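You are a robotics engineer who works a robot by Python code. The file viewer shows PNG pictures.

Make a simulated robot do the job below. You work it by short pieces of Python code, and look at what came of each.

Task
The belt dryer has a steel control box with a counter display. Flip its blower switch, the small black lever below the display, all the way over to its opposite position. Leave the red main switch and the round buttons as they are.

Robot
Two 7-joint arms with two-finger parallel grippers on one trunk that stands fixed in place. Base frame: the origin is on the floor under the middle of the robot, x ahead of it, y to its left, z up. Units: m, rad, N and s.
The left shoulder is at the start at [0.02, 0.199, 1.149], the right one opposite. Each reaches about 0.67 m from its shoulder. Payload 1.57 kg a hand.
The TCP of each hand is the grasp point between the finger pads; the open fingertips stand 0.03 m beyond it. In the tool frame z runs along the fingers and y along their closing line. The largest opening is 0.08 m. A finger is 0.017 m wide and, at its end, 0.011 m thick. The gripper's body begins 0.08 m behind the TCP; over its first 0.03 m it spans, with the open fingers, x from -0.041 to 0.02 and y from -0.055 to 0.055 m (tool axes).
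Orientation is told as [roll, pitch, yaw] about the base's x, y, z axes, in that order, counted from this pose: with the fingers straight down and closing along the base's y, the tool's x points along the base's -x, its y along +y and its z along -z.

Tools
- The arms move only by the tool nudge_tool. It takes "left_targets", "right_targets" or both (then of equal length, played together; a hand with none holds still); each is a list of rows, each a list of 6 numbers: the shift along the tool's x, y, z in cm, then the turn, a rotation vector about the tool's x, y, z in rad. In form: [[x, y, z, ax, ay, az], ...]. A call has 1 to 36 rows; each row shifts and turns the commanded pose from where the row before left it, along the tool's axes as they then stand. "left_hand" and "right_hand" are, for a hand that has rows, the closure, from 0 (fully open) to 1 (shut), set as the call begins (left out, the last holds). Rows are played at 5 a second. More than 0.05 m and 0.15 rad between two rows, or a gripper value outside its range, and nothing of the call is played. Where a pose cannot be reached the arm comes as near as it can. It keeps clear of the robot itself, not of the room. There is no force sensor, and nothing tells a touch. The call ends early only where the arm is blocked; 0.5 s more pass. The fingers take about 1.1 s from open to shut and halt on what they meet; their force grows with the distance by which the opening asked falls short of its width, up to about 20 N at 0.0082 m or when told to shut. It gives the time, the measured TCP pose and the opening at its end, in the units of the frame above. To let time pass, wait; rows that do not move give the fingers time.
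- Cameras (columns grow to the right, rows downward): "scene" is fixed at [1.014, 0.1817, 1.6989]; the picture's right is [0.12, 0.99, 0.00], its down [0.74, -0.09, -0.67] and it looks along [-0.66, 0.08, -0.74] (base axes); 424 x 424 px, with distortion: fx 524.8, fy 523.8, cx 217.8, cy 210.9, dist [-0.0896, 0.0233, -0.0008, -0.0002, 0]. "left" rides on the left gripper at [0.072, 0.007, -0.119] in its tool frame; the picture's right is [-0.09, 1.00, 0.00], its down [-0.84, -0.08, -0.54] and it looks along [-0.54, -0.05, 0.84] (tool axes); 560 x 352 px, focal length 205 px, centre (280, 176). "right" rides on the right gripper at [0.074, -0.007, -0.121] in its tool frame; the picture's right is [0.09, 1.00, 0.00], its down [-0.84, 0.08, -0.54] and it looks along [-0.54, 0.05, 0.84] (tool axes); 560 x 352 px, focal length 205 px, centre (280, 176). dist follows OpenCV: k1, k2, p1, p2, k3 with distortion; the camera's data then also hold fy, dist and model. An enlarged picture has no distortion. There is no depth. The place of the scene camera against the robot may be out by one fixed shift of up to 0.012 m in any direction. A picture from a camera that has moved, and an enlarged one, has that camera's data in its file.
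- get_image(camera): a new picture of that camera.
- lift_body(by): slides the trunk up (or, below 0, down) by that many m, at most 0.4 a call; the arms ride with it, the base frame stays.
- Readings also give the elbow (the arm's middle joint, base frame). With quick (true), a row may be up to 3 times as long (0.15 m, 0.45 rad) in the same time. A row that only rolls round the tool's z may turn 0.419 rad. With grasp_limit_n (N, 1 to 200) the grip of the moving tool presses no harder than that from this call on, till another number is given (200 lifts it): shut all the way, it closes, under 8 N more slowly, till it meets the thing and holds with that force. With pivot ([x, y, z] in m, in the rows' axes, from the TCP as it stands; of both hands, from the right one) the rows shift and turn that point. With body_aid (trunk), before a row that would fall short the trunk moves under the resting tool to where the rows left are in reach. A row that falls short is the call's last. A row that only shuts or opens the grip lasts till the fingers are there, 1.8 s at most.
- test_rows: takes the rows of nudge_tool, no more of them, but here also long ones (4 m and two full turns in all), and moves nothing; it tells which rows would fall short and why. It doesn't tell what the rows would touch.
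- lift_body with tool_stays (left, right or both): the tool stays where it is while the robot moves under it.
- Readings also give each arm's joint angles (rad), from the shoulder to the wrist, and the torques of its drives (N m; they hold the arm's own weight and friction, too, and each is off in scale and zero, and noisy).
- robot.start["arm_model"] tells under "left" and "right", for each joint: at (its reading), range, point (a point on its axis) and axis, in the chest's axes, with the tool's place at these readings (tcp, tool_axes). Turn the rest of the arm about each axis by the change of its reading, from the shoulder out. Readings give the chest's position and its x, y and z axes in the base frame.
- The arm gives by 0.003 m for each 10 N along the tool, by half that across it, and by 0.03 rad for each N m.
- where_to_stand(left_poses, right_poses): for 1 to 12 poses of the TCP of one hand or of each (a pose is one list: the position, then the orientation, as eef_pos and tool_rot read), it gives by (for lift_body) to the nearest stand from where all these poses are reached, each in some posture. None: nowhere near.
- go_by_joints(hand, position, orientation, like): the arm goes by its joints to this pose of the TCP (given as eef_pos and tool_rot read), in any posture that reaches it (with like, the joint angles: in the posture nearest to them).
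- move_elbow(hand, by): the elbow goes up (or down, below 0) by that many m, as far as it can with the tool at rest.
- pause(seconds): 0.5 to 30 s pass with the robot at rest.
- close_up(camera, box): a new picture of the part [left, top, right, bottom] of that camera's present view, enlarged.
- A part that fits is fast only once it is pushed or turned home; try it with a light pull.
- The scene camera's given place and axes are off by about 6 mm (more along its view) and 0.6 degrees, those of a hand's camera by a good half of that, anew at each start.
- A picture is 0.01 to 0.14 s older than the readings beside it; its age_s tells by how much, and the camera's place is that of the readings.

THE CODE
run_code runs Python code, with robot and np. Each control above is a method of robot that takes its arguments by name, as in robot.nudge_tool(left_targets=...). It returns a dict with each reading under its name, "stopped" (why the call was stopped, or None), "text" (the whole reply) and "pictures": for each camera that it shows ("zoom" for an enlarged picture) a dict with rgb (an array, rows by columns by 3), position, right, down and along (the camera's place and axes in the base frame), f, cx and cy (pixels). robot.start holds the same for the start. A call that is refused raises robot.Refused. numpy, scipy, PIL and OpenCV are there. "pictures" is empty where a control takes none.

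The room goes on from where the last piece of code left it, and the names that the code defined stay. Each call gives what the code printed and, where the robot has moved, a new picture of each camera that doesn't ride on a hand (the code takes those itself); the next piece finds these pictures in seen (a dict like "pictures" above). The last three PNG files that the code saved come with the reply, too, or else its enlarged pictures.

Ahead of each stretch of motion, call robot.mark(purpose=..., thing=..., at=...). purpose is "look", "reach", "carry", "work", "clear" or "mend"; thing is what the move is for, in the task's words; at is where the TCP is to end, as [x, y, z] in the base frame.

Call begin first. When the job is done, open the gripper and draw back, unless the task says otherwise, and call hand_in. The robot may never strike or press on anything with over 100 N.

Request:
begin()

```text
The code runs in /workdir/runs/start0.
clock: 0.0
left_eef_pos: [0.2612, 0.3886, 0.9734]
left_tool_rot: [0.0, -0.001, -0.003]
left_gripper_width: 0.0799
left_joint angles: [1.623, -0.244, 1.484, 1.908, -1.651, -1.648, -1.67]
left_joint torques: [10.54, -0.59, -5.61, -1.13, -0.09, 0.0, 0.1]
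left_elbow: [0.2563, 0.1666, 1.1654]
right_eef_pos: [0.2956, 0.0126, 0.9686]
right_tool_rot: [0.0, 0.0, 0.0]
right_gripper_width: 0.0802
right_joint angles: [1.518, 0.129, -1.389, 1.669, 1.534, -1.749, 1.532]
right_joint torques: [6.78, 0.11, 3.28, 0.87, 0.04, -0.07, -0.09]
right_elbow: [0.2578, -0.2069, 1.1413]
trunk travel left (down, up): [-0.524, 0.716]
chest position: [-0.0002, 0.0002, 1.1484]
chest axes: [[1.0, 0.0004, 0.0], [-0.0004, 1.0, 0.0], [0.0, 0.0, 1.0]]
at 0 s; pictures: scene
```

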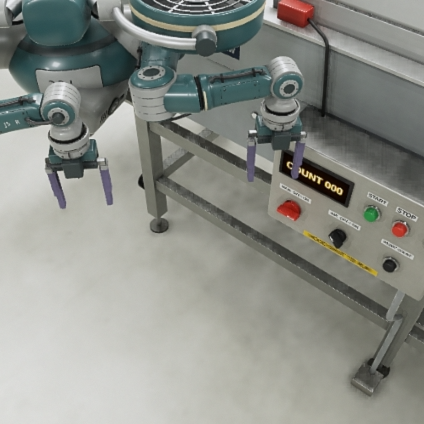

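```python
from PIL import Image
import json
print({k:v for k,v in robot.start.items() if k not in('pictures','text')})
def save(p,name,s=1):
    im=Image.fromarray(p['rgb'])
    if s!=1: im=im.resize((im.width*s,im.height*s),Image.LANCZOS)
    im.save(name)
def info(p): return {k:(np.round(v,4).tolist() if not isinstance(v,str) else v) for k,v in p.items() if k!='rgb'}
z=robot.close_up(camera='scene',box=[260,140,424,304]); pz=z['pictures']['zoom']; print(info(pz)); save(pz,'z.png')
l=robot.get_image(camera='left'); pl=l['pictures']['left']; print(info(pl)); save(pl,'l.png',2)
r=robot.get_image(camera='right'); pr=r['pictures']['right']; print(info(pr)); save(pr,'r.png',2)
```

```text
{'stopped': None, 'clock': 0.0, 'left_eef_pos': [0.2612, 0.3886, 0.9734], 'left_tool_rot': [0.0, -0.001, -0.003], 'left_gripper_width': 0.0799, 'left_joint angles': [1.623, -0.244, 1.484, 1.908, -1.651, -1.648, -1.67], 'left_joint torques': [10.54, -0.59, -5.61, -1.13, -0.09, 0.0, 0.1], 'left_elbow': [0.2563, 0.1666, 1.1654], 'right_eef_pos': [0.2956, 0.0126, 0.9686], 'right_tool_rot': [0.0, 0.0, 0.0], 'right_gripper_width': 0.0802, 'right_joint angles': [1.518, 0.129, -1.389, 1.669, 1.534, -1.749, 1.532], 'right_joint torques': [6.78, 0.11, 3.28, 0.87, 0.04, -0.07, -0.09], 'right_elbow': [0.2578, -0.2069, 1.1413], 'trunk travel left (down, up)': [-0.524, 0.716], 'chest position': [-0.0002, 0.0002, 1.1484], 'chest axes': [[1.0, 0.0004, 0.0], [-0.0004, 1.0, 0.0], [0.0, 0.0, 1.0]], 'arm_model': {'left': {'at': [1.62281, -0.24435, 1.48405, 1.9073, -1.65126, -1.64707, -1.66976], 'range': [[-1.15192, 2.96706], [-0.40143, 2.56563], [-2.56563, 2.56563], [0.03491, 2.51327], [-2.86234, 2.86234], [-2.00713, 2.00713], [-3.00197, 3.00197]], 'point': [[0.02, 0.1378, 0.0], [0.02, 0.1989, 0.0], [0.0895,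 0.1816, 0.0036], [0.258, 0.1664, 0.0146], [0.2771, 0.2389, 0.0222], [0.2626, 0.3879, 0.0337], [0.2626, 0.3879, -0.0213]], 'axis': [[0.0, -1.0, 0.0], [-0.0519, 0.0, 0.9987], [-0.969, 0.2419, -0.0504], [-0.0727, -0.0841, 0.9938], [0.0969, -0.9923, -0.0769], [0.9953, 0.0972, 0.0001], [-0.0001, -0.0008, 1.0]], 'slides': [False, False, False, False, False, False, False], 'tcp': [0.2626, 0.388, -0.1763], 'tool_axes': [[-1.0, 0.0017, -0.0001], [0.0017, 1.0, 0.0008], [0.0001, 0.0008, -1.0]]}, 'right': {'at': [1.51774, 0.12863, -1.38998, 1.66888, 1.53467, -1.74882, 1.53188], 'range': [[-1.15192, 2.96706], [-0.40143, 2.56563], [-2.56563, 2.56563], [0.03491, 2.51327], [-2.86234, 2.86234], [-2.00713, 2.00713], [-3.00197, 3.00197]], 'point': [[0.02, -0.1378, 0.0], [0.02, -0.1989, 0.0], [0.0911, -0.2081, -0.0038], [0.2604, -0.2041, -0.0081], [0.2893, -0.1354, 0.0035], [0.295, 0.0122, 0.0301], [0.295, 0.0122, -0.0249]], 'axis': [[0.0, -1.0, 0.0], [-0.0531, 0.0, -0.9986], [0.9903, -0.1283, -0.0526], [0.0292, -0.1783, 0.9835], [0.038, 0.9834, 0.1772], [0.9993, -0.0386, 0.0001], [0.0001, 0.0001, -1.0]], 'slides': [False, False, False, False, False, False, False], 'tcp': [0.295, 0.0123, -0.1799], 'tool_axes': [[-1.0, -0.0004, -0.0001], [-0.0004, 1.0, 0.0001], [0.0001, 0.0001, -1.0]]}}}
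{'position': [1.014, 0.1817, 1.6989], 'right': [0.116, 0.9933, 0.0], 'down': [0.7387, -0.0863, -0.6685], 'along': [-0.664, 0.0775, -0.7437], 'f': 1328.4, 'cx': -107.1, 'cy': 182.9, 'age_s': 0.097}
{'position': [0.1908, 0.3942, 1.0905], 'right': [0.093, 0.9956, 0.0007], 'down': [0.8368, -0.0786, 0.5419], 'along': [0.5397, -0.0498, -0.8404], 'f': 205.3, 'cx': 280.0, 'cy': 176.0, 'age_s': 0.041}
{'position': [0.2199, 0.0056, 1.0901], 'right': [-0.0932, 0.9957, 0.0013], 'down': [0.8365, 0.0776, 0.5425], 'along': [0.54, 0.0516, -0.84], 'f': 205.3, 'cx': 280.0, 'cy': 176.0, 'age_s': 0.023}
at 0 s; pictures: z.png, l.png, r.png
```

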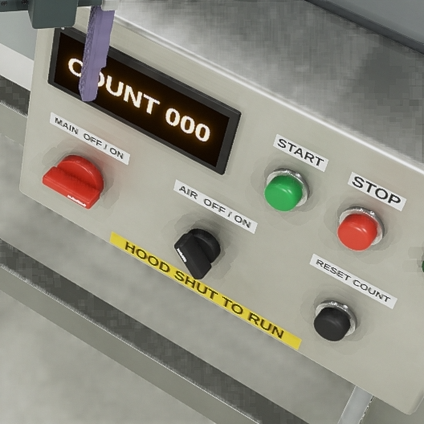

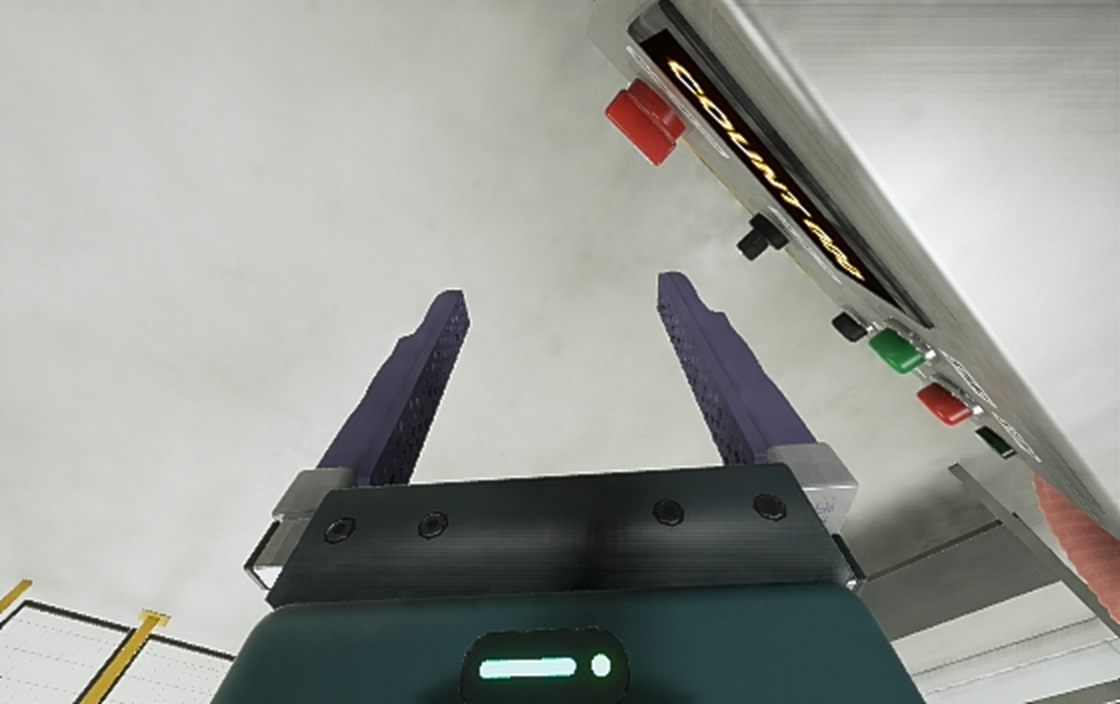

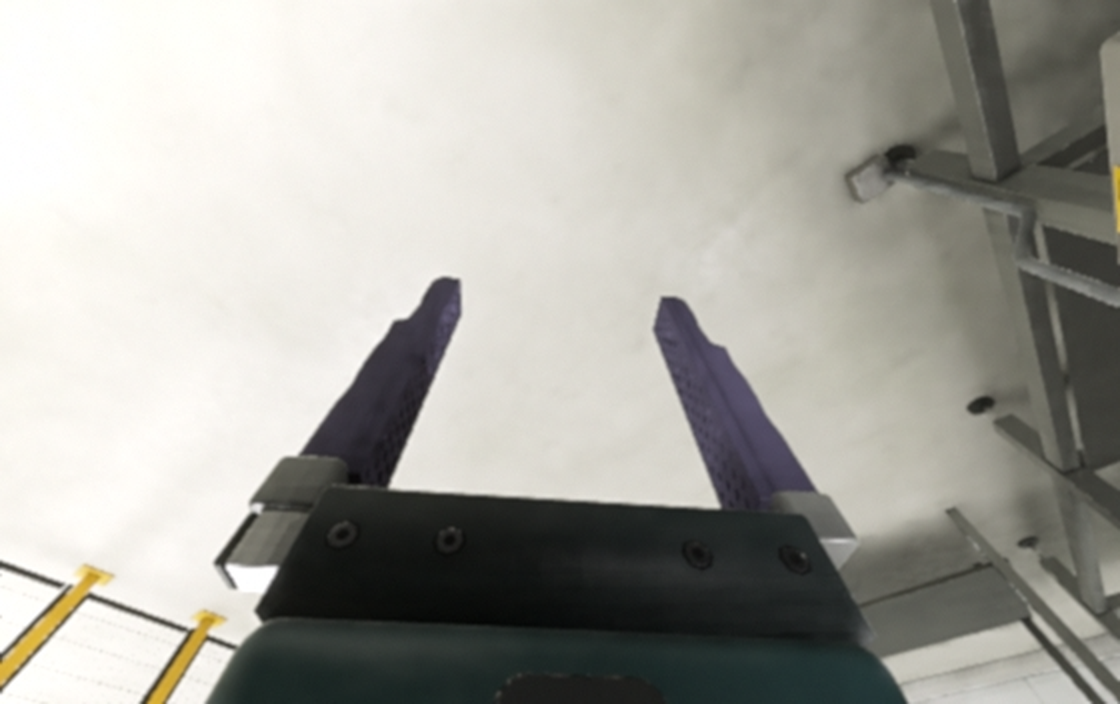

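```python
z1=robot.close_up(camera='scene',box=[312,212,364,264])['pictures']['zoom']; print(info(z1), z1['rgb'].shape); save(z1,'z1.png',2)
z2=robot.close_up(camera='left',box=[340,88,420,148])['pictures']['zoom']; print(info(z2), z2['rgb'].shape); save(z2,'z2.png',2)
z3=robot.close_up(camera='left',box=[280,0,560,240])['pictures']['zoom']; print(info(z3), z3['rgb'].shape); save(z3,'z3.png',2)
```

```text
{'position': [1.014, 0.1817, 1.6989], 'right': [0.116, 0.9933, 0.0], 'down': [0.7387, -0.0863, -0.6685], 'along': [-0.664, 0.0775, -0.7437], 'f': 4203.7, 'cx': -757.1, 'cy': -7.6, 'age_s': 0.097} (424, 424, 3)
{'position': [0.1908, 0.3942, 1.0905], 'right': [0.093, 0.9956, 0.0007], 'down': [0.8368, -0.0786, 0.5419], 'along': [0.5397, -0.0498, -0.8404], 'f': 1204.3, 'cx': -306.7, 'cy': 516.3, 'age_s': 0.041} (352, 560, 3)
{'position': [0.1908, 0.3942, 1.0905], 'right': [0.093, 0.9956, 0.0007], 'down': [0.8368, -0.0786, 0.5419], 'along': [0.5397, -0.0498, -0.8404], 'f': 301.1, 'cx': 149.3, 'cy': 258.1, 'age_s': 0.041} (352, 560, 3)
at 0 s; pictures: z1.png, z2.png, z3.png
```

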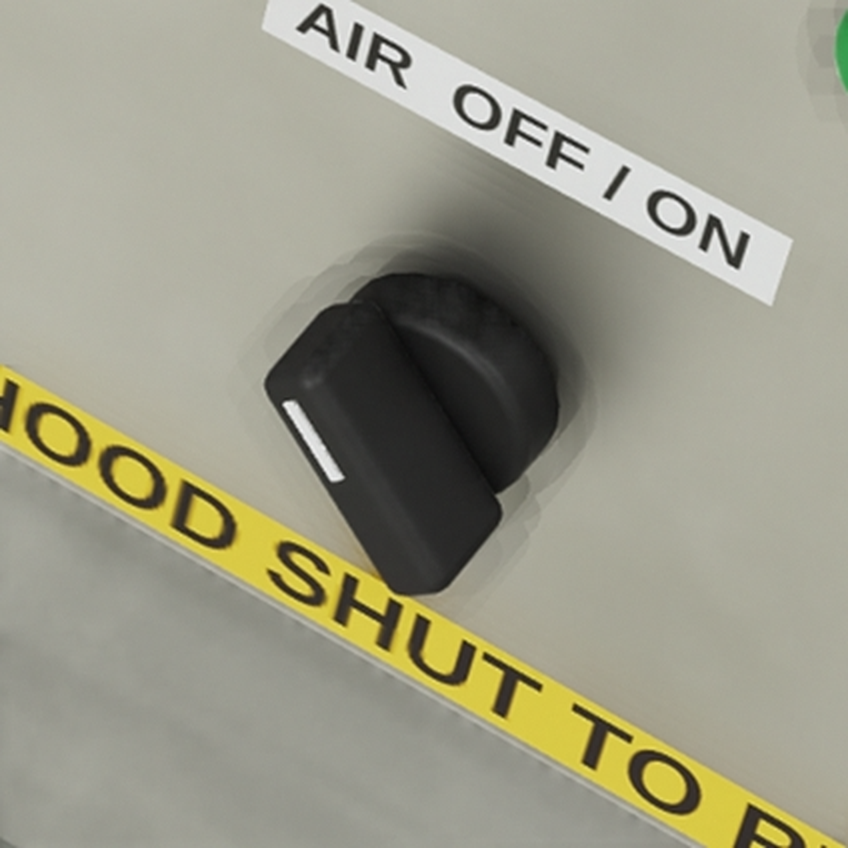

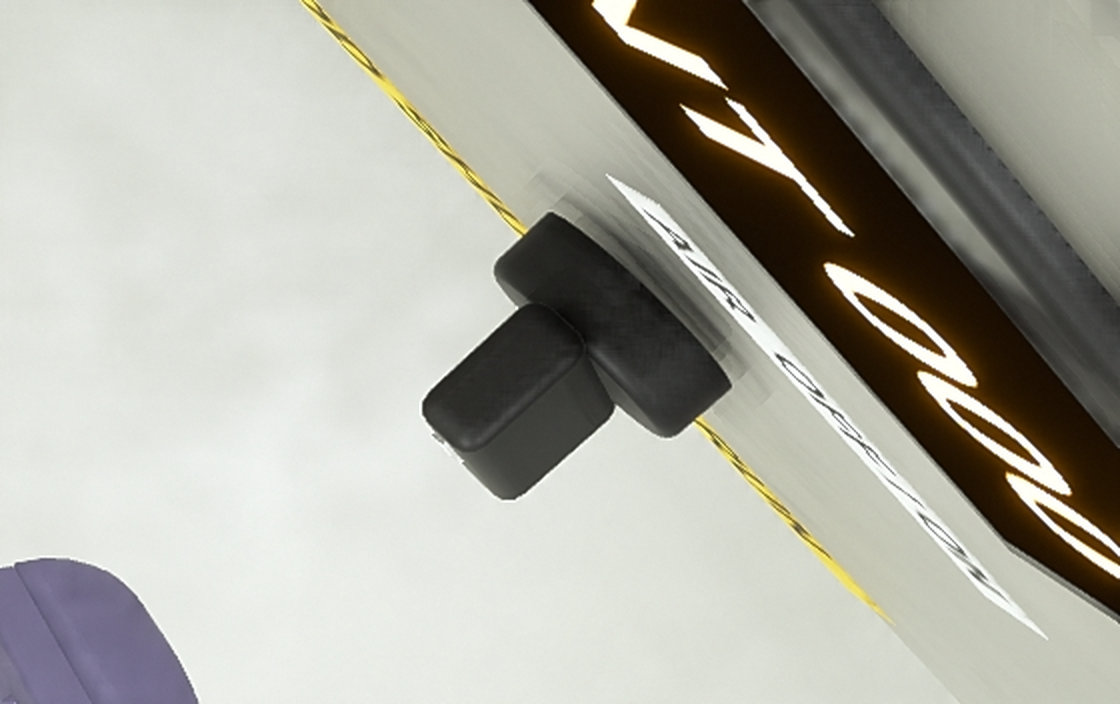

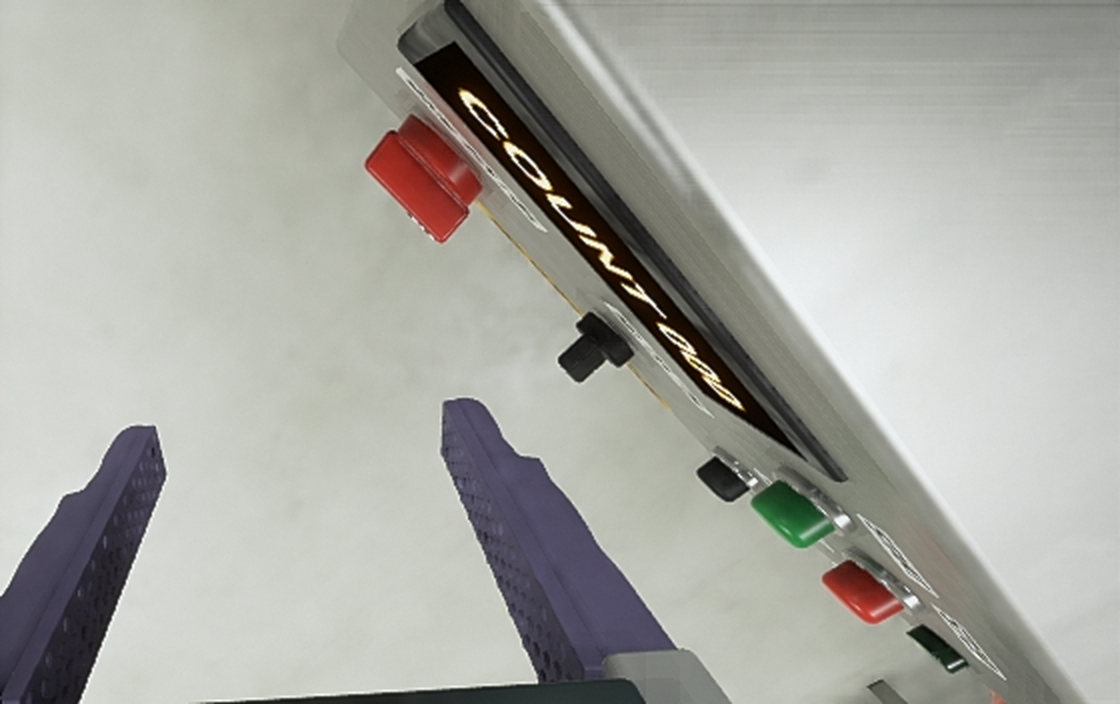

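```python
def ray(p,u,v):
    d=np.array(p['along'])+np.array(p['right'])*(u-p['cx'])/p['f']+np.array(p['down'])*(v-p['cy'])/p['f']
    return np.array(p['position']),d/np.linalg.norm(d)
def tri(*rs):
    A=np.zeros((3,3));b=np.zeros(3)
    for o,d in rs:
        M=np.eye(3)-np.outer(d,d);A+=M;b+=M@o
    x=np.linalg.solve(A,b)
    return x,[float(np.linalg.norm(np.cross(x-o,d))) for o,d in rs]
def proj(p,X):
    d=np.array(X)-np.array(p['position']); z=d@np.array(p['along'])
    return np.array([p['cx']+p['f']*(d@np.array(p['right']))/z,p['cy']+p['f']*(d@np.array(p['down']))/z])
np.set_printoptions(precision=4,suppress=True)
F={
'air_tr':((z1,793/2,240/2),(z2,1048/2,640/2)),
'air_tl':((pz,179,180),(z2,607/2,175/2)),
'mark_top':((z1,290/2,402/2),(z2,437/2,437/2)),
'yellow_r':((pz,301,339),(z2,893/2,625/2)),
'disp_tr':((pz,241,112),(z3,848/2,481/2)),
'green':((pz,284,195),(z3,778/2,525/2)),
'red':((pz,357,232),(z3,848/2,600/2)),
'black':((pz,331,324),(z3,710/2,487/2)),
'main_tl':((pz,53,113),(z3,397/2,68/2)),
'main_tr':((pz,130,155),(z3,547/2,232/2)),
'start_tl':((pz,277,135),(z3,860/2,514/2)),
'start_tr':((pz,328,160),(z3,936/2,597/2)),
'stop_tr':((pz,407,198),(z3,1005/2,679/2)),
}
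P={}
for k,(a,b) in F.items():
    x,e=tri(ray(*a),ray(*b));P[k]=x;print(k,x,np.round(e,4))
```

```text
air_tr [0.3215 0.5761 0.831 ] [0.0003 0.0003]
air_tl [0.2642 0.5201 0.8286] [0.0033 0.0033]
mark_top [0.3068 0.5188 0.7874] [0.001 0.001]
yellow_r [0.3708 0.6247 0.7228] [0.0007 0.0007]
disp_tr [0.292  0.5479 0.9378] [0.0018 0.0018]
green [0.3429 0.5774 0.8891] [0.0028 0.0028]
red [0.3876 0.6226 0.8886] [0.0032 0.0032]
black [0.3954 0.6274 0.7762] [0.0025 0.0025]
main_tl [0.1768 0.428  0.8378] [0.0011 0.0011]
main_tr [0.2335 0.4863 0.8347] [0.0007 0.0007]
start_tl [0.3128 0.5713 0.927 ] [0.0046 0.0046]
start_tr [0.3467 0.603  0.9319] [0.0022 0.0022]
stop_tr [0.3925 0.6497 0.9318] [0.0025 0.0025]
at 0 s; pictures: none, as the robot has not moved
```

```python
za=robot.close_up(camera='scene',box=[100,0,330,230])['pictures']['zoom']; save(za,'za.png',2)
zb=robot.close_up(camera='scene',box=[250,80,424,320])['pictures']['zoom']; save(zb,'zb.png',2)
zc=robot.close_up(camera='scene',box=[0,0,424,424])['pictures']['zoom']; save(zc,'zc.png',2)
pts=np.array([P[k] for k in ['air_tr','air_tl','yellow_r','disp_tr','main_tl','main_tr','start_tl','start_tr','stop_tr']])
c=pts.mean(0); U,S,Vt=np.linalg.svd(pts-c); print(c,Vt,S)
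```

```text
[0.3012 0.5563 0.8648] [[-0.6808 -0.6975 -0.2236]
 [-0.1648 -0.1516  0.9746]
 [ 0.7137 -0.7003  0.0118]] [0.2795 0.2014 0.0024]
at 0 s; pictures: za.png, zb.png, zc.png
```

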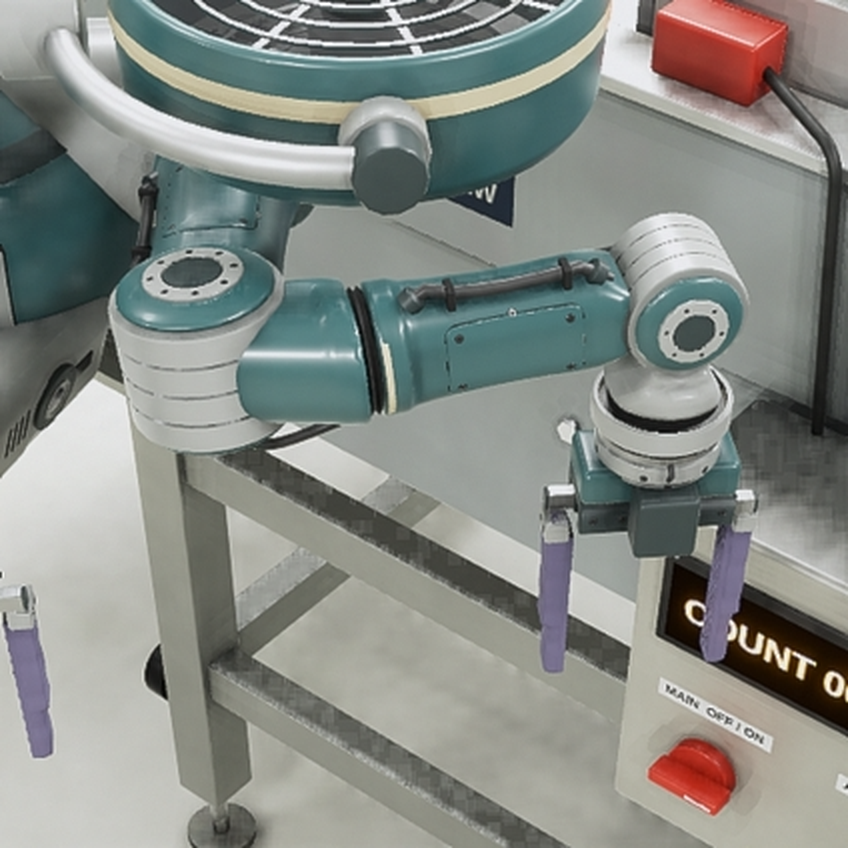

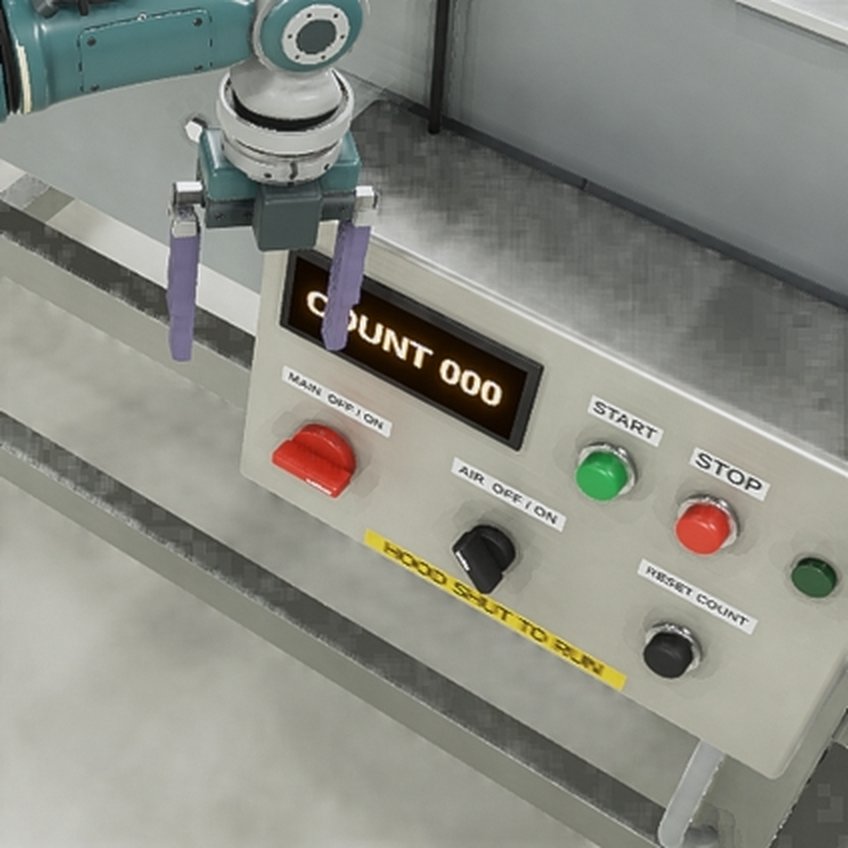

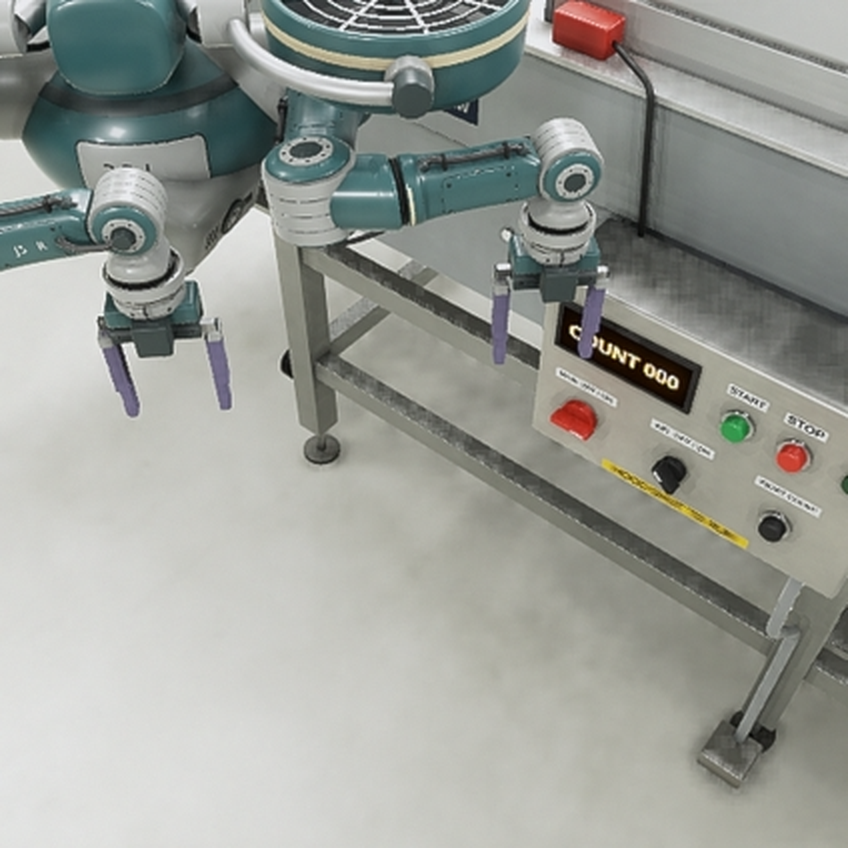

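```python
import cv2
from scipy.optimize import least_squares, minimize
from scipy.spatial.transform import Rotation as Rot
psi=np.radians(45.55)
def frame(psi):
    u=np.array([np.cos(psi),np.sin(psi),0]); n=np.array([np.sin(psi),-np.cos(psi),0]); return u,np.array([0,0,1.]),n
u,w,n=frame(psi)
def onplane(p,px,py,off=0,c0=c):
    o,d=ray(p,px,py); t=((c0+off*n-o)@n)/(d@n); return o+t*d
def uwn(X,c0=c): return np.array([(X-c0)@u,(X-c0)@w,(X-c0)@n])
for off in (0.025,0.03,0.035):
    a=uwn(onplane(z1,290/2,402/2,off)); b=uwn(onplane(z1,338/2,480/2,off)); print(a,b,np.degrees(np.arctan2((a-b)[0],(a-b)[1])))
for nm,(x,y) in dict(box_bl=(240,475),box_br=(778,780),box_tl=(272,192),box_tr=(848,470),y_l=(368,530),y_r=(627,677),disp_bl=(280,326),disp_br=(520,450)).items():
    X=onplane(zb,x/2,y/2); print(nm,X,uwn(X))
# silhouettes
def sil(p,thr,seed):
    g=cv2.cvtColor(p['rgb'],cv2.COLOR_RGB2GRAY)
    m=(g<thr).astype(np.uint8)
    m=cv2.morphologyEx(m,cv2.MORPH_OPEN,np.ones((7,7),np.uint8))
    nl,lab=cv2.connectedComponents(m); m=(lab==lab[seed[1],seed[0]]).astype(np.uint8)
    cs,_=cv2.findContours(m,cv2.RETR_EXTERNAL,cv2.CHAIN_APPROX_NONE)
    cc=max(cs,key=len); m=np.zeros_like(m); cv2.drawContours(m,[cc],-1,1,-1)
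    return m,cc[:,0,:].astype(float)
m1,c1=sil(z1,62,(210,230)); m2,c2=sil(z2,95,(300,160))
im=np.hstack([z1['rgb'][:352].copy(),z2['rgb'].copy()])
for q in c1:
    if q[1]<352: im[int(q[1]),int(q[0])]=(255,0,0)
for q in c2: im[int(q[1]),int(q[0])+424]=(255,0,0)
Image.fromarray(im).save('s.png')
```

```text
[-0.0256 -0.0852  0.025 ] [-0.016  -0.0954  0.025 ] -43.13179672665831
[-0.0239 -0.079   0.03  ] [-0.0144 -0.0892  0.03  ] -43.13179672665831
[-0.0222 -0.0729  0.035 ] [-0.0127 -0.083   0.035 ] -43.13179672665916
box_bl [0.1562 0.4085 0.7076] [-0.2071 -0.1572  0.    ]
box_br [0.4466 0.7045 0.7009] [ 0.2076 -0.164   0.    ]
box_tl [0.1571 0.4094 0.9731] [-0.2058  0.1082 -0.    ]
box_tr [0.4168 0.6742 0.9691] [0.1651 0.1042 0.    ]
y_l [0.2307 0.4845 0.7233] [-0.1006 -0.1415  0.    ]
y_r [0.3698 0.6262 0.7188] [ 0.0979 -0.146   0.    ]
disp_bl [0.1689 0.4214 0.8682] [-0.189   0.0034  0.    ]
disp_br [0.2933 0.5483 0.8663] [-0.0113  0.0015  0.    ]
at 0 s; pictures: s.png
```

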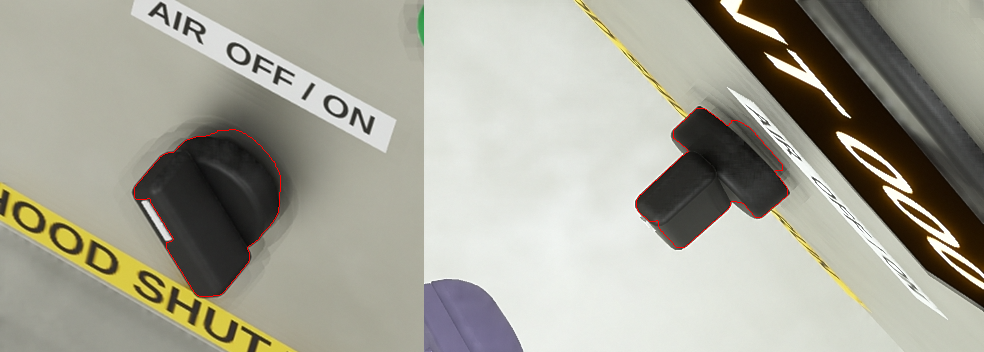

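```python
from scipy.spatial import ConvexHull
def projN(p,X):
    d=X-np.array(p['position']); z=d@np.array(p['along'])
    return np.stack([p['cx']+p['f']*(d@np.array(p['right']))/z,p['cy']+p['f']*(d@np.array(p['down']))/z],1)
sph=np.array([[np.cos(a)*np.cos(b),np.sin(a)*np.cos(b),np.sin(b)] for a in np.linspace(0,2*np.pi,16,endpoint=False) for b in np.linspace(-np.pi/2,np.pi/2,9)])
def model(K,psi,al,r,h1,L,wd,h2,rr=0.002):
    u,w,n=frame(psi)
    t=np.linspace(0,2*np.pi,60,endpoint=False)
    ring=np.outer(np.cos(t),u)+np.outer(np.sin(t),w)
    disc=np.vstack([K+r*ring,K+r*ring+(h1-0.0015)*n,K+(r-0.0005)*ring+(h1-0.0005)*n,K+(r-0.0015)*ring+h1*n])
    e=np.sin(al)*u+np.cos(al)*w; g=np.cos(al)*u-np.sin(al)*w
    cs=np.array([K+a*(L/2-rr)*e+b*(wd/2-rr)*g+h*n for a in(-1,1) for b in(-1,1) for h in(h1+rr-0.001,h2-rr)])
    lev=(cs[:,None,:]+rr*sph[None]).reshape(-1,3)
    return disc,lev
def sd(pts,q):
    H=ConvexHull(pts).equations
    return (q@H[:,:2].T+H[:,2]).max(1)
def res(x):
    K=x[:3]; out=[]
    for p,cc,sh in((z1,c1,x[10:12]),(z2,c2,np.zeros(2))):
        d,l=model(K,x[3],*x[4:10])
        out.append(np.minimum(sd(projN(p,d)+sh,cc[::3]),sd(projN(p,l)+sh,cc[::3])))
    out.append(x[10:12]/20); out.append([(x[3]-psi)/0.002])
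    return np.concatenate(out)
x0=np.r_[0.293,0.547,0.777,psi,-0.78,0.016,0.011,0.04,0.011,0.032,0,0]
s=least_squares(res,x0,loss='soft_l1',x_scale=[.001]*3+[.01,.01]+[.001]*5+[1,1]); print(s.x,np.degrees(s.x[3:5]),np.median(abs(s.fun)))
fit0=s.x.copy()
def draw(p,K,psi,pars,sh=0,sc=2):
    im=cv2.resize(p['rgb'],None,fx=sc,fy=sc,interpolation=cv2.INTER_CUBIC)
    for pts in model(K,psi,*pars):
        q=(projN(p,pts)+sh+0.5)*sc; h=q[ConvexHull(q).vertices]
        cv2.polylines(im,[np.round(h).astype(np.int32)],True,(255,0,0),1)
    return im
Image.fromarray(np.hstack([draw(z1,s.x[:3],s.x[3],s.x[4:10],s.x[10:12])[:704],draw(z2,s.x[:3],s.x[3],s.x[4:10])])).save('s.png')
```

```text
[  0.2966   0.5545   0.7658   0.7929  -0.7024   0.0165   0.0114   0.0388
   0.0127   0.0302 -17.5964 -33.7339] [ 45.4326 -40.2468] 1.4555374723976655
at 0 s; pictures: s.png
```

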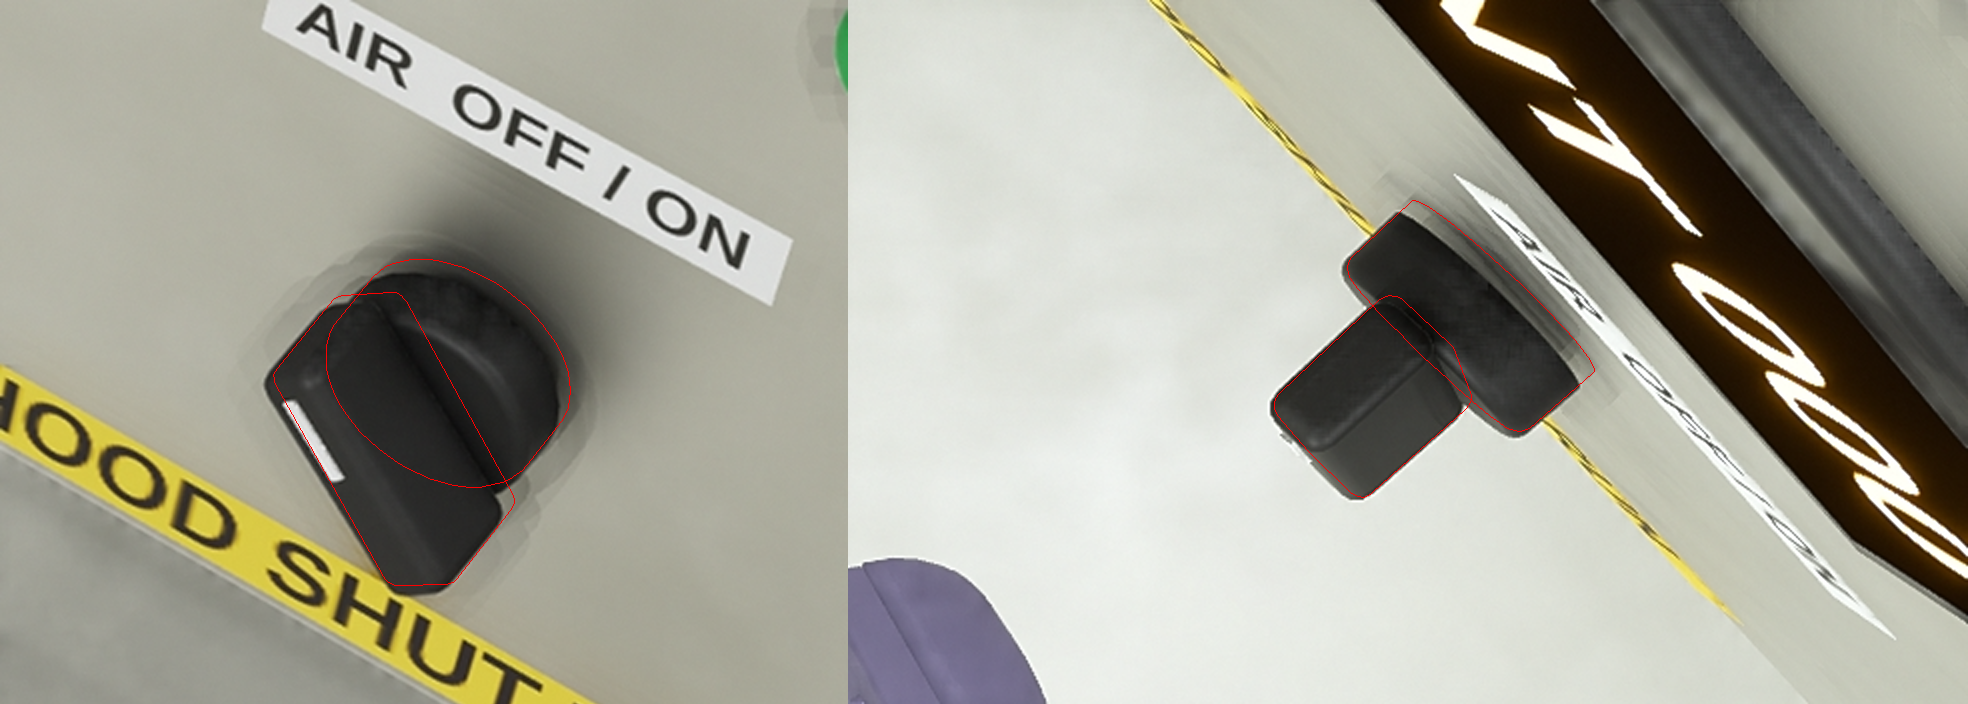

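```python
for X in ([0.02,0.199,1.149],[0.2563,0.1666,1.1654],[0.2612,0.3886,0.9734],[0,0,1.149],[0.2612,0.3886,1.183],[0.2612,0.4286,0.9434],[0.2612,0.3486,0.9434]):
    print(X,proj(zc,X)*2)
# fan rim (cream stripe) points in zc (2x)
rim=[(263,20),(290,42),(330,58),(380,68),(450,64),(490,53),(520,32),(528,12)]
for zz in (1.2,1.25,1.3,1.35,1.4,1.45):
    Q=[]
    for a,b in rim:
        o,d=ray(zc,a/2,b/2); Q.append(o+d*(zz-o[2])/d[2])
    Q=np.array(Q); A=np.c_[2*Q[:,:2],np.ones(len(Q))]; sol=np.linalg.lstsq(A,(Q[:,:2]**2).sum(1),rcond=None)[0]
    r=np.sqrt(sol[2]+sol[0]**2+sol[1]**2); print(zz,sol[:2],r,'min n',(np.r_[sol[:2],0]-c)@n-r)
# box top back edge, machine wall
for a,b in((380,100),(848,310)):
    o,d=ray(zb,a/2,b/2); X=o+d*(0.972-o[2])/d[2]; print(X,uwn(X))
for off in(-0.14,-0.12):
  for a,b in((540,58),(848,195),(555,45),(600,60)):
    X=onplane(zc,a/2,b/2,off); print(off,X,uwn(X))
zd=robot.close_up(camera='scene',box=[0,0,150,150])['pictures']['zoom']; save(zd,'zd.png',2)
ze=robot.close_up(camera='scene',box=[200,0,424,200])['pictures']['zoom']; save(ze,'ze.png',2)
```

```text
[0.02, 0.199, 1.149] [342.3312  71.0491]
[0.2563, 0.1666, 1.1654] [319.1189 192.5875]
[0.2612, 0.3886, 0.9734] [549.5283 335.2546]
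[0, 0, 1.149] [151.6637  72.6328]
[0.2612, 0.3886, 1.183] [569.2701 161.9253]
[0.2612, 0.4286, 0.9434] [584.2491 352.8987]
[0.2612, 0.3486, 0.9434] [509.8767 359.0419]
1.2 [-0.0257  0.2641] 0.14010908850815268 min n -0.1688466363793924
1.25 [0.0785 0.2559] 0.12606728769555037 min n -0.07463534210305081
1.3 [0.1827 0.2476] 0.11202548688294733 min n 0.019575952173291666
1.35 [0.2869 0.2393] 0.09798368607034445 min n 0.11378724644963413
1.4 [0.3911 0.2311] 0.08394188525774046 min n 0.20799854072597748
1.45 [0.4953 0.2228] 0.06990008444513551 min n 0.3022098350023221
[0.072  0.4979 0.972 ] [-0.2023  0.1072 -0.1227]
[0.2996 0.7222 0.972 ] [ 0.1173  0.1072 -0.1173]
-0.14 [-0.0278  0.4209  1.1241] [-0.3271  0.2593 -0.14  ]
-0.14 [0.2295 0.6832 1.1011] [ 0.0403  0.2363 -0.14  ]
-0.14 [-0.0153  0.4336  1.1453] [-0.3093  0.2804 -0.14  ]
-0.14 [0.0248 0.4745 1.1467] [-0.2519  0.2819 -0.14  ]
-0.12 [-0.0049  0.4156  1.1367] [-0.3148  0.2719 -0.12  ]
-0.12 [0.2467 0.6722 1.1142] [ 0.0445  0.2494 -0.12  ]
-0.12 [0.0073 0.4281 1.1574] [-0.2974  0.2926 -0.12  ]
-0.12 [0.0466 0.4681 1.1589] [-0.2413  0.294  -0.12  ]
at 0 s; pictures: zd.png, ze.png
```

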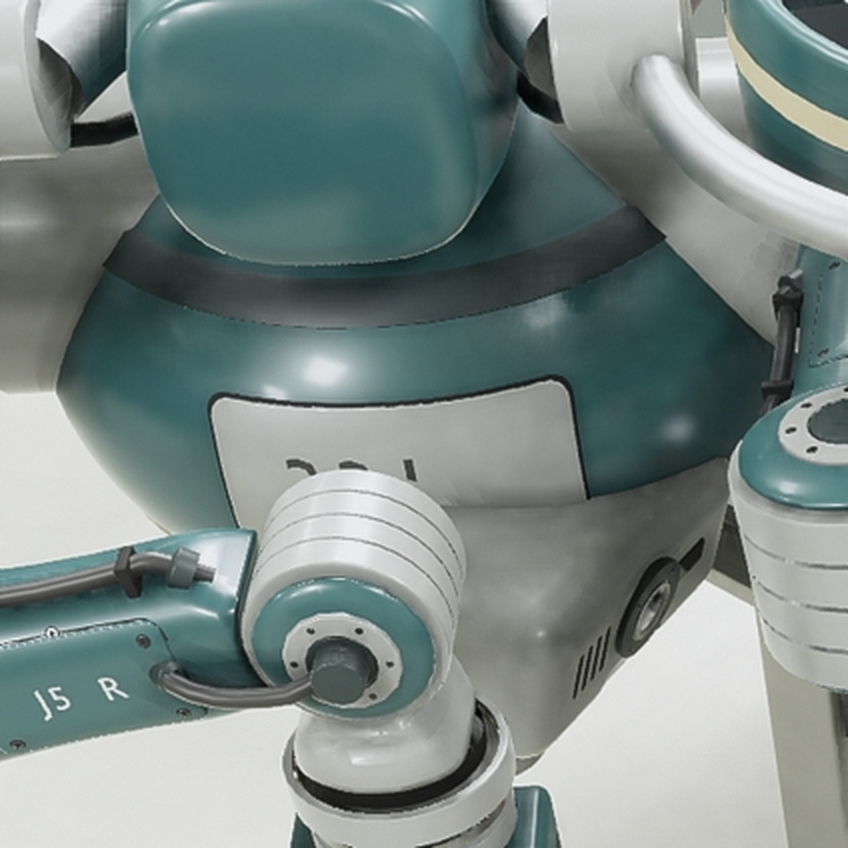

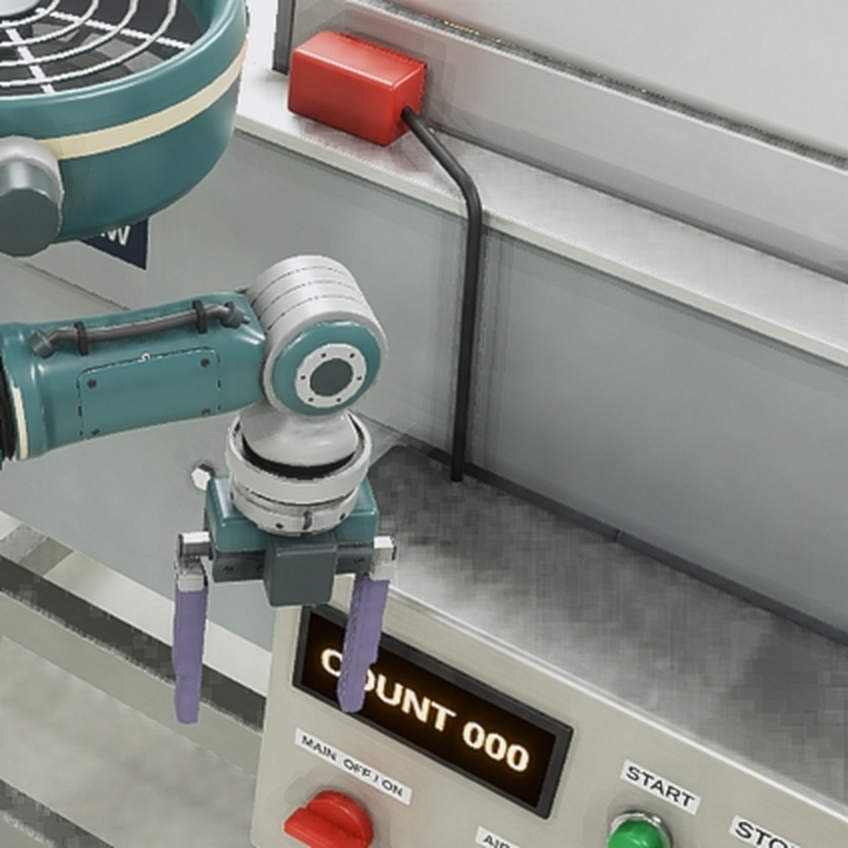

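```python
AM=robot.start['arm_model']['left']
q0=np.array(AM['at']); PT=np.array(AM['point']); AX=np.array(AM['axis']); AX/=np.linalg.norm(AX,axis=1)[:,None]; RG=np.array(AM['range'])
R0=np.array(AM['tool_axes']).T; T0=np.array(AM['tcp'])
def fk(q,zc_=1.1484,all_=False):
    R=np.eye(3);t=np.zeros(3);pts=[]
    for i in range(7):
        pts.append(R@PT[i]+t+[0,0,zc_])
        Ri=Rot.from_rotvec(AX[i]*(q[i]-q0[i])).as_matrix()
        t=t+R@(PT[i]-Ri@PT[i]); R=R@Ri
    p=R@T0+t+[0,0,zc_]
    return (p,R@R0,np.array(pts)) if all_ else (p,R@R0)
for q4 in (0.035,0.2,0.4,0.6,0.8,1.0):
    q=q0.copy();q[3]=q4;_,_,pts=fk(q,all_=True);print(q4,np.linalg.norm(pts[5]-pts[1]))
RB=np.diag([-1.,1,-1])
def rpy2R(r): return Rot.from_euler('xyz',r).as_matrix()@RB
def R2rpy(R): return Rot.from_matrix(R@RB.T).as_euler('xyz')
K=np.array([0.293,0.548,0.776])
def toolR(al,tl,tu):
    # al: lever angle (clockwise from up, seen from the front); wrist leans left by tl, up by tu
    a=n-np.tan(tl)*u+np.tan(tu)*w; a/=np.linalg.norm(a); zt=-a
    e=np.sin(al)*u+np.cos(al)*w
    xt=e-(e@zt)*zt; xt/=np.linalg.norm(xt)
    return np.column_stack([xt,np.cross(zt,xt),zt])
def ik(p,R,qs,zc_):
    def f(q):
        pp,RR=fk(q,zc_); return np.r_[(pp-p)*100,Rot.from_matrix(RR@R.T).as_rotvec()*20,(q-qs)*0.02]
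    s=least_squares(f,np.clip(qs,RG[:,0]+1e-3,RG[:,1]-1e-3),bounds=(RG[:,0],RG[:,1])); return s.x,np.linalg.norm(s.fun[:3])/100,np.linalg.norm(s.fun[3:6])/20
rad=np.radians
for zs in (0.95,0.9,0.85,0.8):
  for tl,tu in((10,0),(12,3),(15,4),(18,6)):
    R=toolR(rad(-45),rad(tl),rad(tu)); G=K+0.022*n
    p=G-R[:,2]*0.024; W=p-R[:,2]*0.21; Wp=W-R[:,2]*0.06
    S=np.array([0.02,0.199,zs])
    print(zs,tl,tu,round(np.linalg.norm(W-S),3),round(np.linalg.norm(Wp-S),3))
```

```text
0.035 0.46088331450970715
0.2 0.4629781070329582
0.4 0.4613018453303005
0.6 0.4550237207714918
0.8 0.44420677132772185
1.0 0.4289596510464453
0.95 10 0 0.481 0.5
0.95 12 3 0.469 0.486
0.95 15 4 0.457 0.471
0.95 18 6 0.443 0.454
0.9 10 0 0.465 0.485
0.9 12 3 0.454 0.472
0.9 15 4 0.442 0.457
0.9 18 6 0.428 0.441
0.85 10 0 0.454 0.475
0.85 12 3 0.445 0.463
0.85 15 4 0.432 0.449
0.85 18 6 0.419 0.433
0.8 10 0 0.449 0.47
0.8 12 3 0.44 0.46
0.8 15 4 0.428 0.445
0.8 18 6 0.416 0.43
at 0 s; pictures: none, as the robot has not moved
```

```python
from scipy.spatial.transform import Slerp
def rows_from(p,R,poses):
    rows=[]
    for p2,R2 in poses:
        rows.append([float(v) for v in np.r_[R.T@(p2-p)*100,Rot.from_matrix(R.T@R2).as_rotvec()]]); p,R=p2,R2
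    return rows
def ease(N):
    t=np.arange(1,N+1)/N; return 0.5*(t*t*(3-2*t))+0.5*t
def seg(p,R,p2,R2,N,off=np.zeros(3)):
    sl=Slerp([0,1],Rot.from_matrix([R,R2])); a=p+R@off; b=p2+R2@off; out=[]
    for s_ in ease(N):
        Rs=sl(min(s_,1.0)).as_matrix(); out.append((a+(b-a)*s_-Rs@off,Rs))
    return out
st=robot.start
p=np.array(st['left_eef_pos']);R=rpy2R(st['left_tool_rot'])
DROP=0.28
Rpre=toolR(rad(-45),rad(19),rad(4)); G=K+0.022*n
ppre=G-Rpre[:,2]*(0.024+0.062)
print('pre',ppre,R2rpy(Rpre),'tip',uwn(ppre+0.03*Rpre[:,2],K),'angle',Rot.from_matrix(R.T@Rpre).magnitude())
path1=seg(p,R,ppre+[0,0,DROP],Rpre,16,off=np.array([0,0,-0.04]))
rows1=rows_from(p,R,path1); print(np.abs(np.array(rows1)).max(0),max(np.linalg.norm(r[3:]) for r in rows1))
q=q0.copy()
for pp,RR in path1:
    q,e1,e2=ik(pp,RR,q,1.1484)
    tips=[uwn(pp+RR@[0,s_*0.05,0.03],K) for s_ in(-1,1)]
    print(pp,q.round(2),round(e1,4),round(e2,3),'tip n',[round(t[2],3) for t in tips],'cam',uwn(pp+RR@[0.09,0,-0.119],K).round(3))
for al in(-45,-20,0,20,45,55):
    RR=toolR(rad(al),rad(14),rad(2)); pp=G-0.024*RR[:,2]
    q,e1,e2=ik(pp,RR,q,1.1484-DROP); print(al,q.round(2),round(e1,4),round(e2,3),fk(q,1.1484-DROP,True)[2][3])
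print(robot.test_rows(left_targets=rows1)['text'])
poses=[list(G-0.024*toolR(rad(al),rad(14),rad(2))[:,2])+list(R2rpy(toolR(rad(al),rad(14),rad(2)))) for al in(-45,0,50)]
print(robot.where_to_stand(left_poses=[[float(v) for v in x] for x in poses])['text'])
```

```text
pre [0.3471 0.4558 0.7817] [1.476  0.7992 0.3954] tip [-0.0182  0.0037  0.0748] angle 1.5350359744765256
[0.3876 1.0305 0.4834 0.0948 0.0698 0.021 ] 0.11954992086377257
[0.2637 0.3916 0.9753] [ 1.61 -0.26  1.46  1.89 -1.67 -1.63 -1.65] 0.0 0.0 tip n [np.float64(0.122), np.float64(0.053)] cam [-0.196  0.321  0.03 ]
[0.267  0.3954 0.978 ] [ 1.59 -0.29  1.43  1.86 -1.7  -1.6  -1.6 ] 0.0 0.0 tip n [np.float64(0.118), np.float64(0.051)] cam [-0.191  0.327  0.038]
[0.2709 0.3999 0.9814] [ 1.56 -0.32  1.4   1.82 -1.73 -1.57 -1.56] 0.0 0.0 tip n [np.float64(0.114), np.float64(0.049)] cam [-0.186  0.333  0.047]
[0.2754 0.405  0.9856] [ 1.52 -0.34  1.36  1.77 -1.77 -1.54 -1.5 ] 0.0 0.0 tip n [np.float64(0.11), np.float64(0.048)] cam [-0.181  0.34   0.058]
[0.2805 0.4104 0.9906] [ 1.48 -0.36  1.32  1.72 -1.82 -1.51 -1.44] 0.0 0.0 tip n [np.float64(0.105), np.float64(0.047)] cam [-0.175  0.346  0.07 ]
[0.2861 0.4161 0.9963] [ 1.44 -0.38  1.28  1.66 -1.87 -1.49 -1.38] 0.0 0.0 tip n [np.float64(0.099), np.float64(0.046)] cam [-0.17   0.352  0.083]
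[0.2921 0.4219 1.0027] [ 1.4  -0.39  1.24  1.59 -1.93 -1.47 -1.32] 0.0 0.0 tip n [np.float64(0.093), np.float64(0.047)] cam [-0.164  0.357  0.096]
[0.2985 0.4276 1.0097] [ 1.35 -0.38  1.19  1.51 -2.   -1.45 -1.26] 0.0 0.0 tip n [np.float64(0.088), np.float64(0.049)] cam [-0.158  0.36   0.11 ]
[0.3052 0.433  1.0171] [ 1.31 -0.38  1.15  1.43 -2.06 -1.45 -1.2 ] 0.0 0.0 tip n [np.float64(0.082), np.float64(0.052)] cam [-0.152  0.363  0.124]
[0.312  0.4379 1.0247] [ 1.27 -0.36  1.11  1.35 -2.12 -1.44 -1.15] 0.0 0.0 tip n [np.float64(0.078), np.float64(0.055)] cam [-0.147  0.364  0.137]
[0.3189 0.4424 1.0322] [ 1.23 -0.34  1.07  1.28 -2.18 -1.45 -1.1 ] 0.0 0.0 tip n [np.float64(0.074), np.float64(0.06)] cam [-0.142  0.365  0.15 ]
[0.3257 0.4463 1.0395] [ 1.2  -0.31  1.03  1.2  -2.24 -1.45 -1.06] 0.0 0.0 tip n [np.float64(0.071), np.float64(0.065)] cam [-0.138  0.364  0.161]
[0.3321 0.4496 1.0463] [ 1.17 -0.28  1.    1.13 -2.29 -1.46 -1.02] 0.0 0.0 tip n [np.float64(0.068), np.float64(0.07)] cam [-0.133  0.363  0.171]
[0.3379 0.4522 1.0524] [ 1.15 -0.26  0.97  1.06 -2.33 -1.47 -0.99] 0.0 0.0 tip n [np.float64(0.067), np.float64(0.075)] cam [-0.13   0.361  0.179]
[0.343  0.4543 1.0576] [ 1.14 -0.23  0.95  1.   -2.36 -1.48 -0.97] 0.0 0.0 tip n [np.float64(0.066), np.float64(0.08)] cam [-0.127  0.36   0.186]
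[0.3471 0.4558 1.0617] [ 1.13 -0.21  0.93  0.96 -2.39 -1.49 -0.95] 0.0 0.0 tip n [np.float64(0.065), np.float64(0.084)] cam [-0.124  0.358  0.191]
-45 [ 1.13 -0.02  0.96  0.85 -2.38 -1.48 -0.9 ] 0.0 0.0 [0.2429 0.215  0.7792]
-20 [ 1.15 -0.04  1.03  0.85 -2.44 -1.46 -1.31] 0.0 0.0 [0.2446 0.2124 0.7829]
0 [ 1.17 -0.05  1.08  0.85 -2.49 -1.44 -1.63] 0.0 0.0 [0.2458 0.2104 0.7861]
20 [ 1.19 -0.06  1.13  0.85 -2.55 -1.43 -1.95] 0.0 0.0 [0.2471 0.2086 0.7895]
45 [ 1.22 -0.07  1.2   0.85 -2.62 -1.41 -2.35] 0.0 0.0 [0.2487 0.2065 0.794 ]
55 [ 1.23 -0.07  1.23  0.85 -2.65 -1.4  -2.51] 0.0 0.0 [0.2494 0.2057 0.796 ]
every row is in reach
by: -0.4
at 0 s; pictures: scene
```

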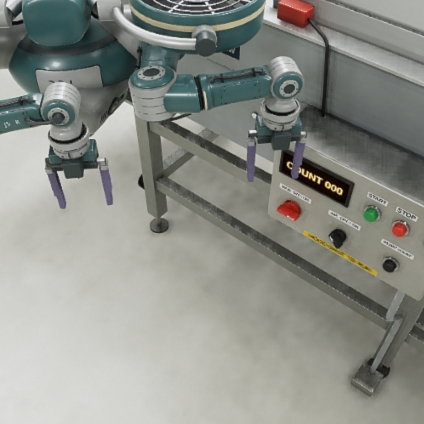

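```python
for D in (0.28,0.32,0.36):
  for tl,tu in((14,2),(12,0),(10,0)):
    pa=seg(p,R,ppre+[0,0,D],Rpre,16,off=np.array([0,0,-0.04]))
    Rg=toolR(rad(-45),rad(tl),rad(tu)); pg=G-0.024*Rg[:,2]+[0,0,D]
    pa+=seg(*pa[-1],pg,Rg,4)
    for al in np.linspace(-45,55,13)[1:]:
        RR=toolR(rad(al),rad(tl),rad(tu)); pa.append((G-0.024*RR[:,2]+[0,0,D],RR))
    print(D,tl,tu,robot.test_rows(left_targets=rows_from(p,R,pa))['text'])
```

```text
0.28 14 2 every row is in reach
0.28 12 0 every row is in reach
0.28 10 0 every row is in reach
0.32 14 2 every row is in reach
0.32 12 0 every row is in reach
0.32 10 0 every row is in reach
0.36 14 2 every row is in reach
0.36 12 0 every row is in reach
0.36 10 0 every row is in reach
at 0 s; pictures: scene
```

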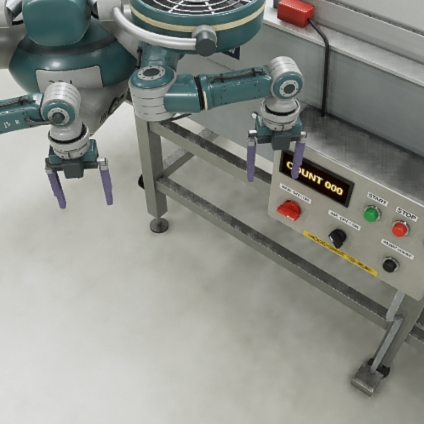

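```python
DROP=0.30
Rpre=toolR(rad(-45),rad(17),rad(3)); ppre=G-Rpre[:,2]*(0.024+0.062)
path1=seg(p,R,ppre+[0,0,DROP],Rpre,16,off=np.array([0,0,-0.04]))
rows1=rows_from(p,R,path1)
t=robot.test_rows(left_targets=rows1)['text']; print(t)
assert 'every row' in t
robot.mark(purpose='reach',thing='blower switch',at=[float(v) for v in ppre])
r1=robot.nudge_tool(left_targets=rows1,left_hand=0.55); print(r1['text'])
print('aim',ppre+[0,0,DROP],R2rpy(Rpre))
h1=robot.get_image(camera='left')['pictures']['left']; save(h1,'l.png',2); print(info(h1))
```

```text
every row is in reach
clock: 3.8
left_eef_pos: [0.3505, 0.456, 1.0814]
left_tool_rot: [1.498, 0.797, 0.447]
left_gripper_width: 0.036
left_joint angles: [1.182, -0.155, 0.894, 0.859, -2.395, -1.569, -0.958]
left_joint torques: [13.62, -0.17, -4.26, 0.69, -1.08, 0.27, 0.05]
left_elbow: [0.2472, 0.1809, 1.075]
right_eef_pos: [0.2956, 0.0126, 0.9686]
right_tool_rot: [0.0, 0.0, 0.0]
right_gripper_width: 0.0802
right_joint angles: [1.518, 0.127, -1.389, 1.669, 1.534, -1.749, 1.531]
right_joint torques: [7.0, 0.13, 3.34, 0.8, 0.02, -0.08, -0.08]
right_elbow: [0.2587, -0.2042, 1.1407]
left joints allow a turn about the tool's z of: [2.094, -4.014]
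trunk travel left (down, up): [-0.524, 0.716]
chest position: [-0.0002, 0.0002, 1.1484]
chest axes: [[1.0, 0.0, 0.0], [0.0, 1.0, 0.0], [0.0, 0.0, 1.0]]
aim [0.3498 0.4571 1.0803] [1.499  0.7984 0.4468]
{'position': [0.3666, 0.3318, 1.1438], 'right': [0.6683, 0.4007, 0.6268], 'down': [0.738, -0.2518, -0.626], 'along': [-0.0929, 0.8809, -0.464], 'f': 205.3, 'cx': 280.0, 'cy': 176.0, 'age_s': 0.037}
at 4 s; pictures: scene, l.png
```

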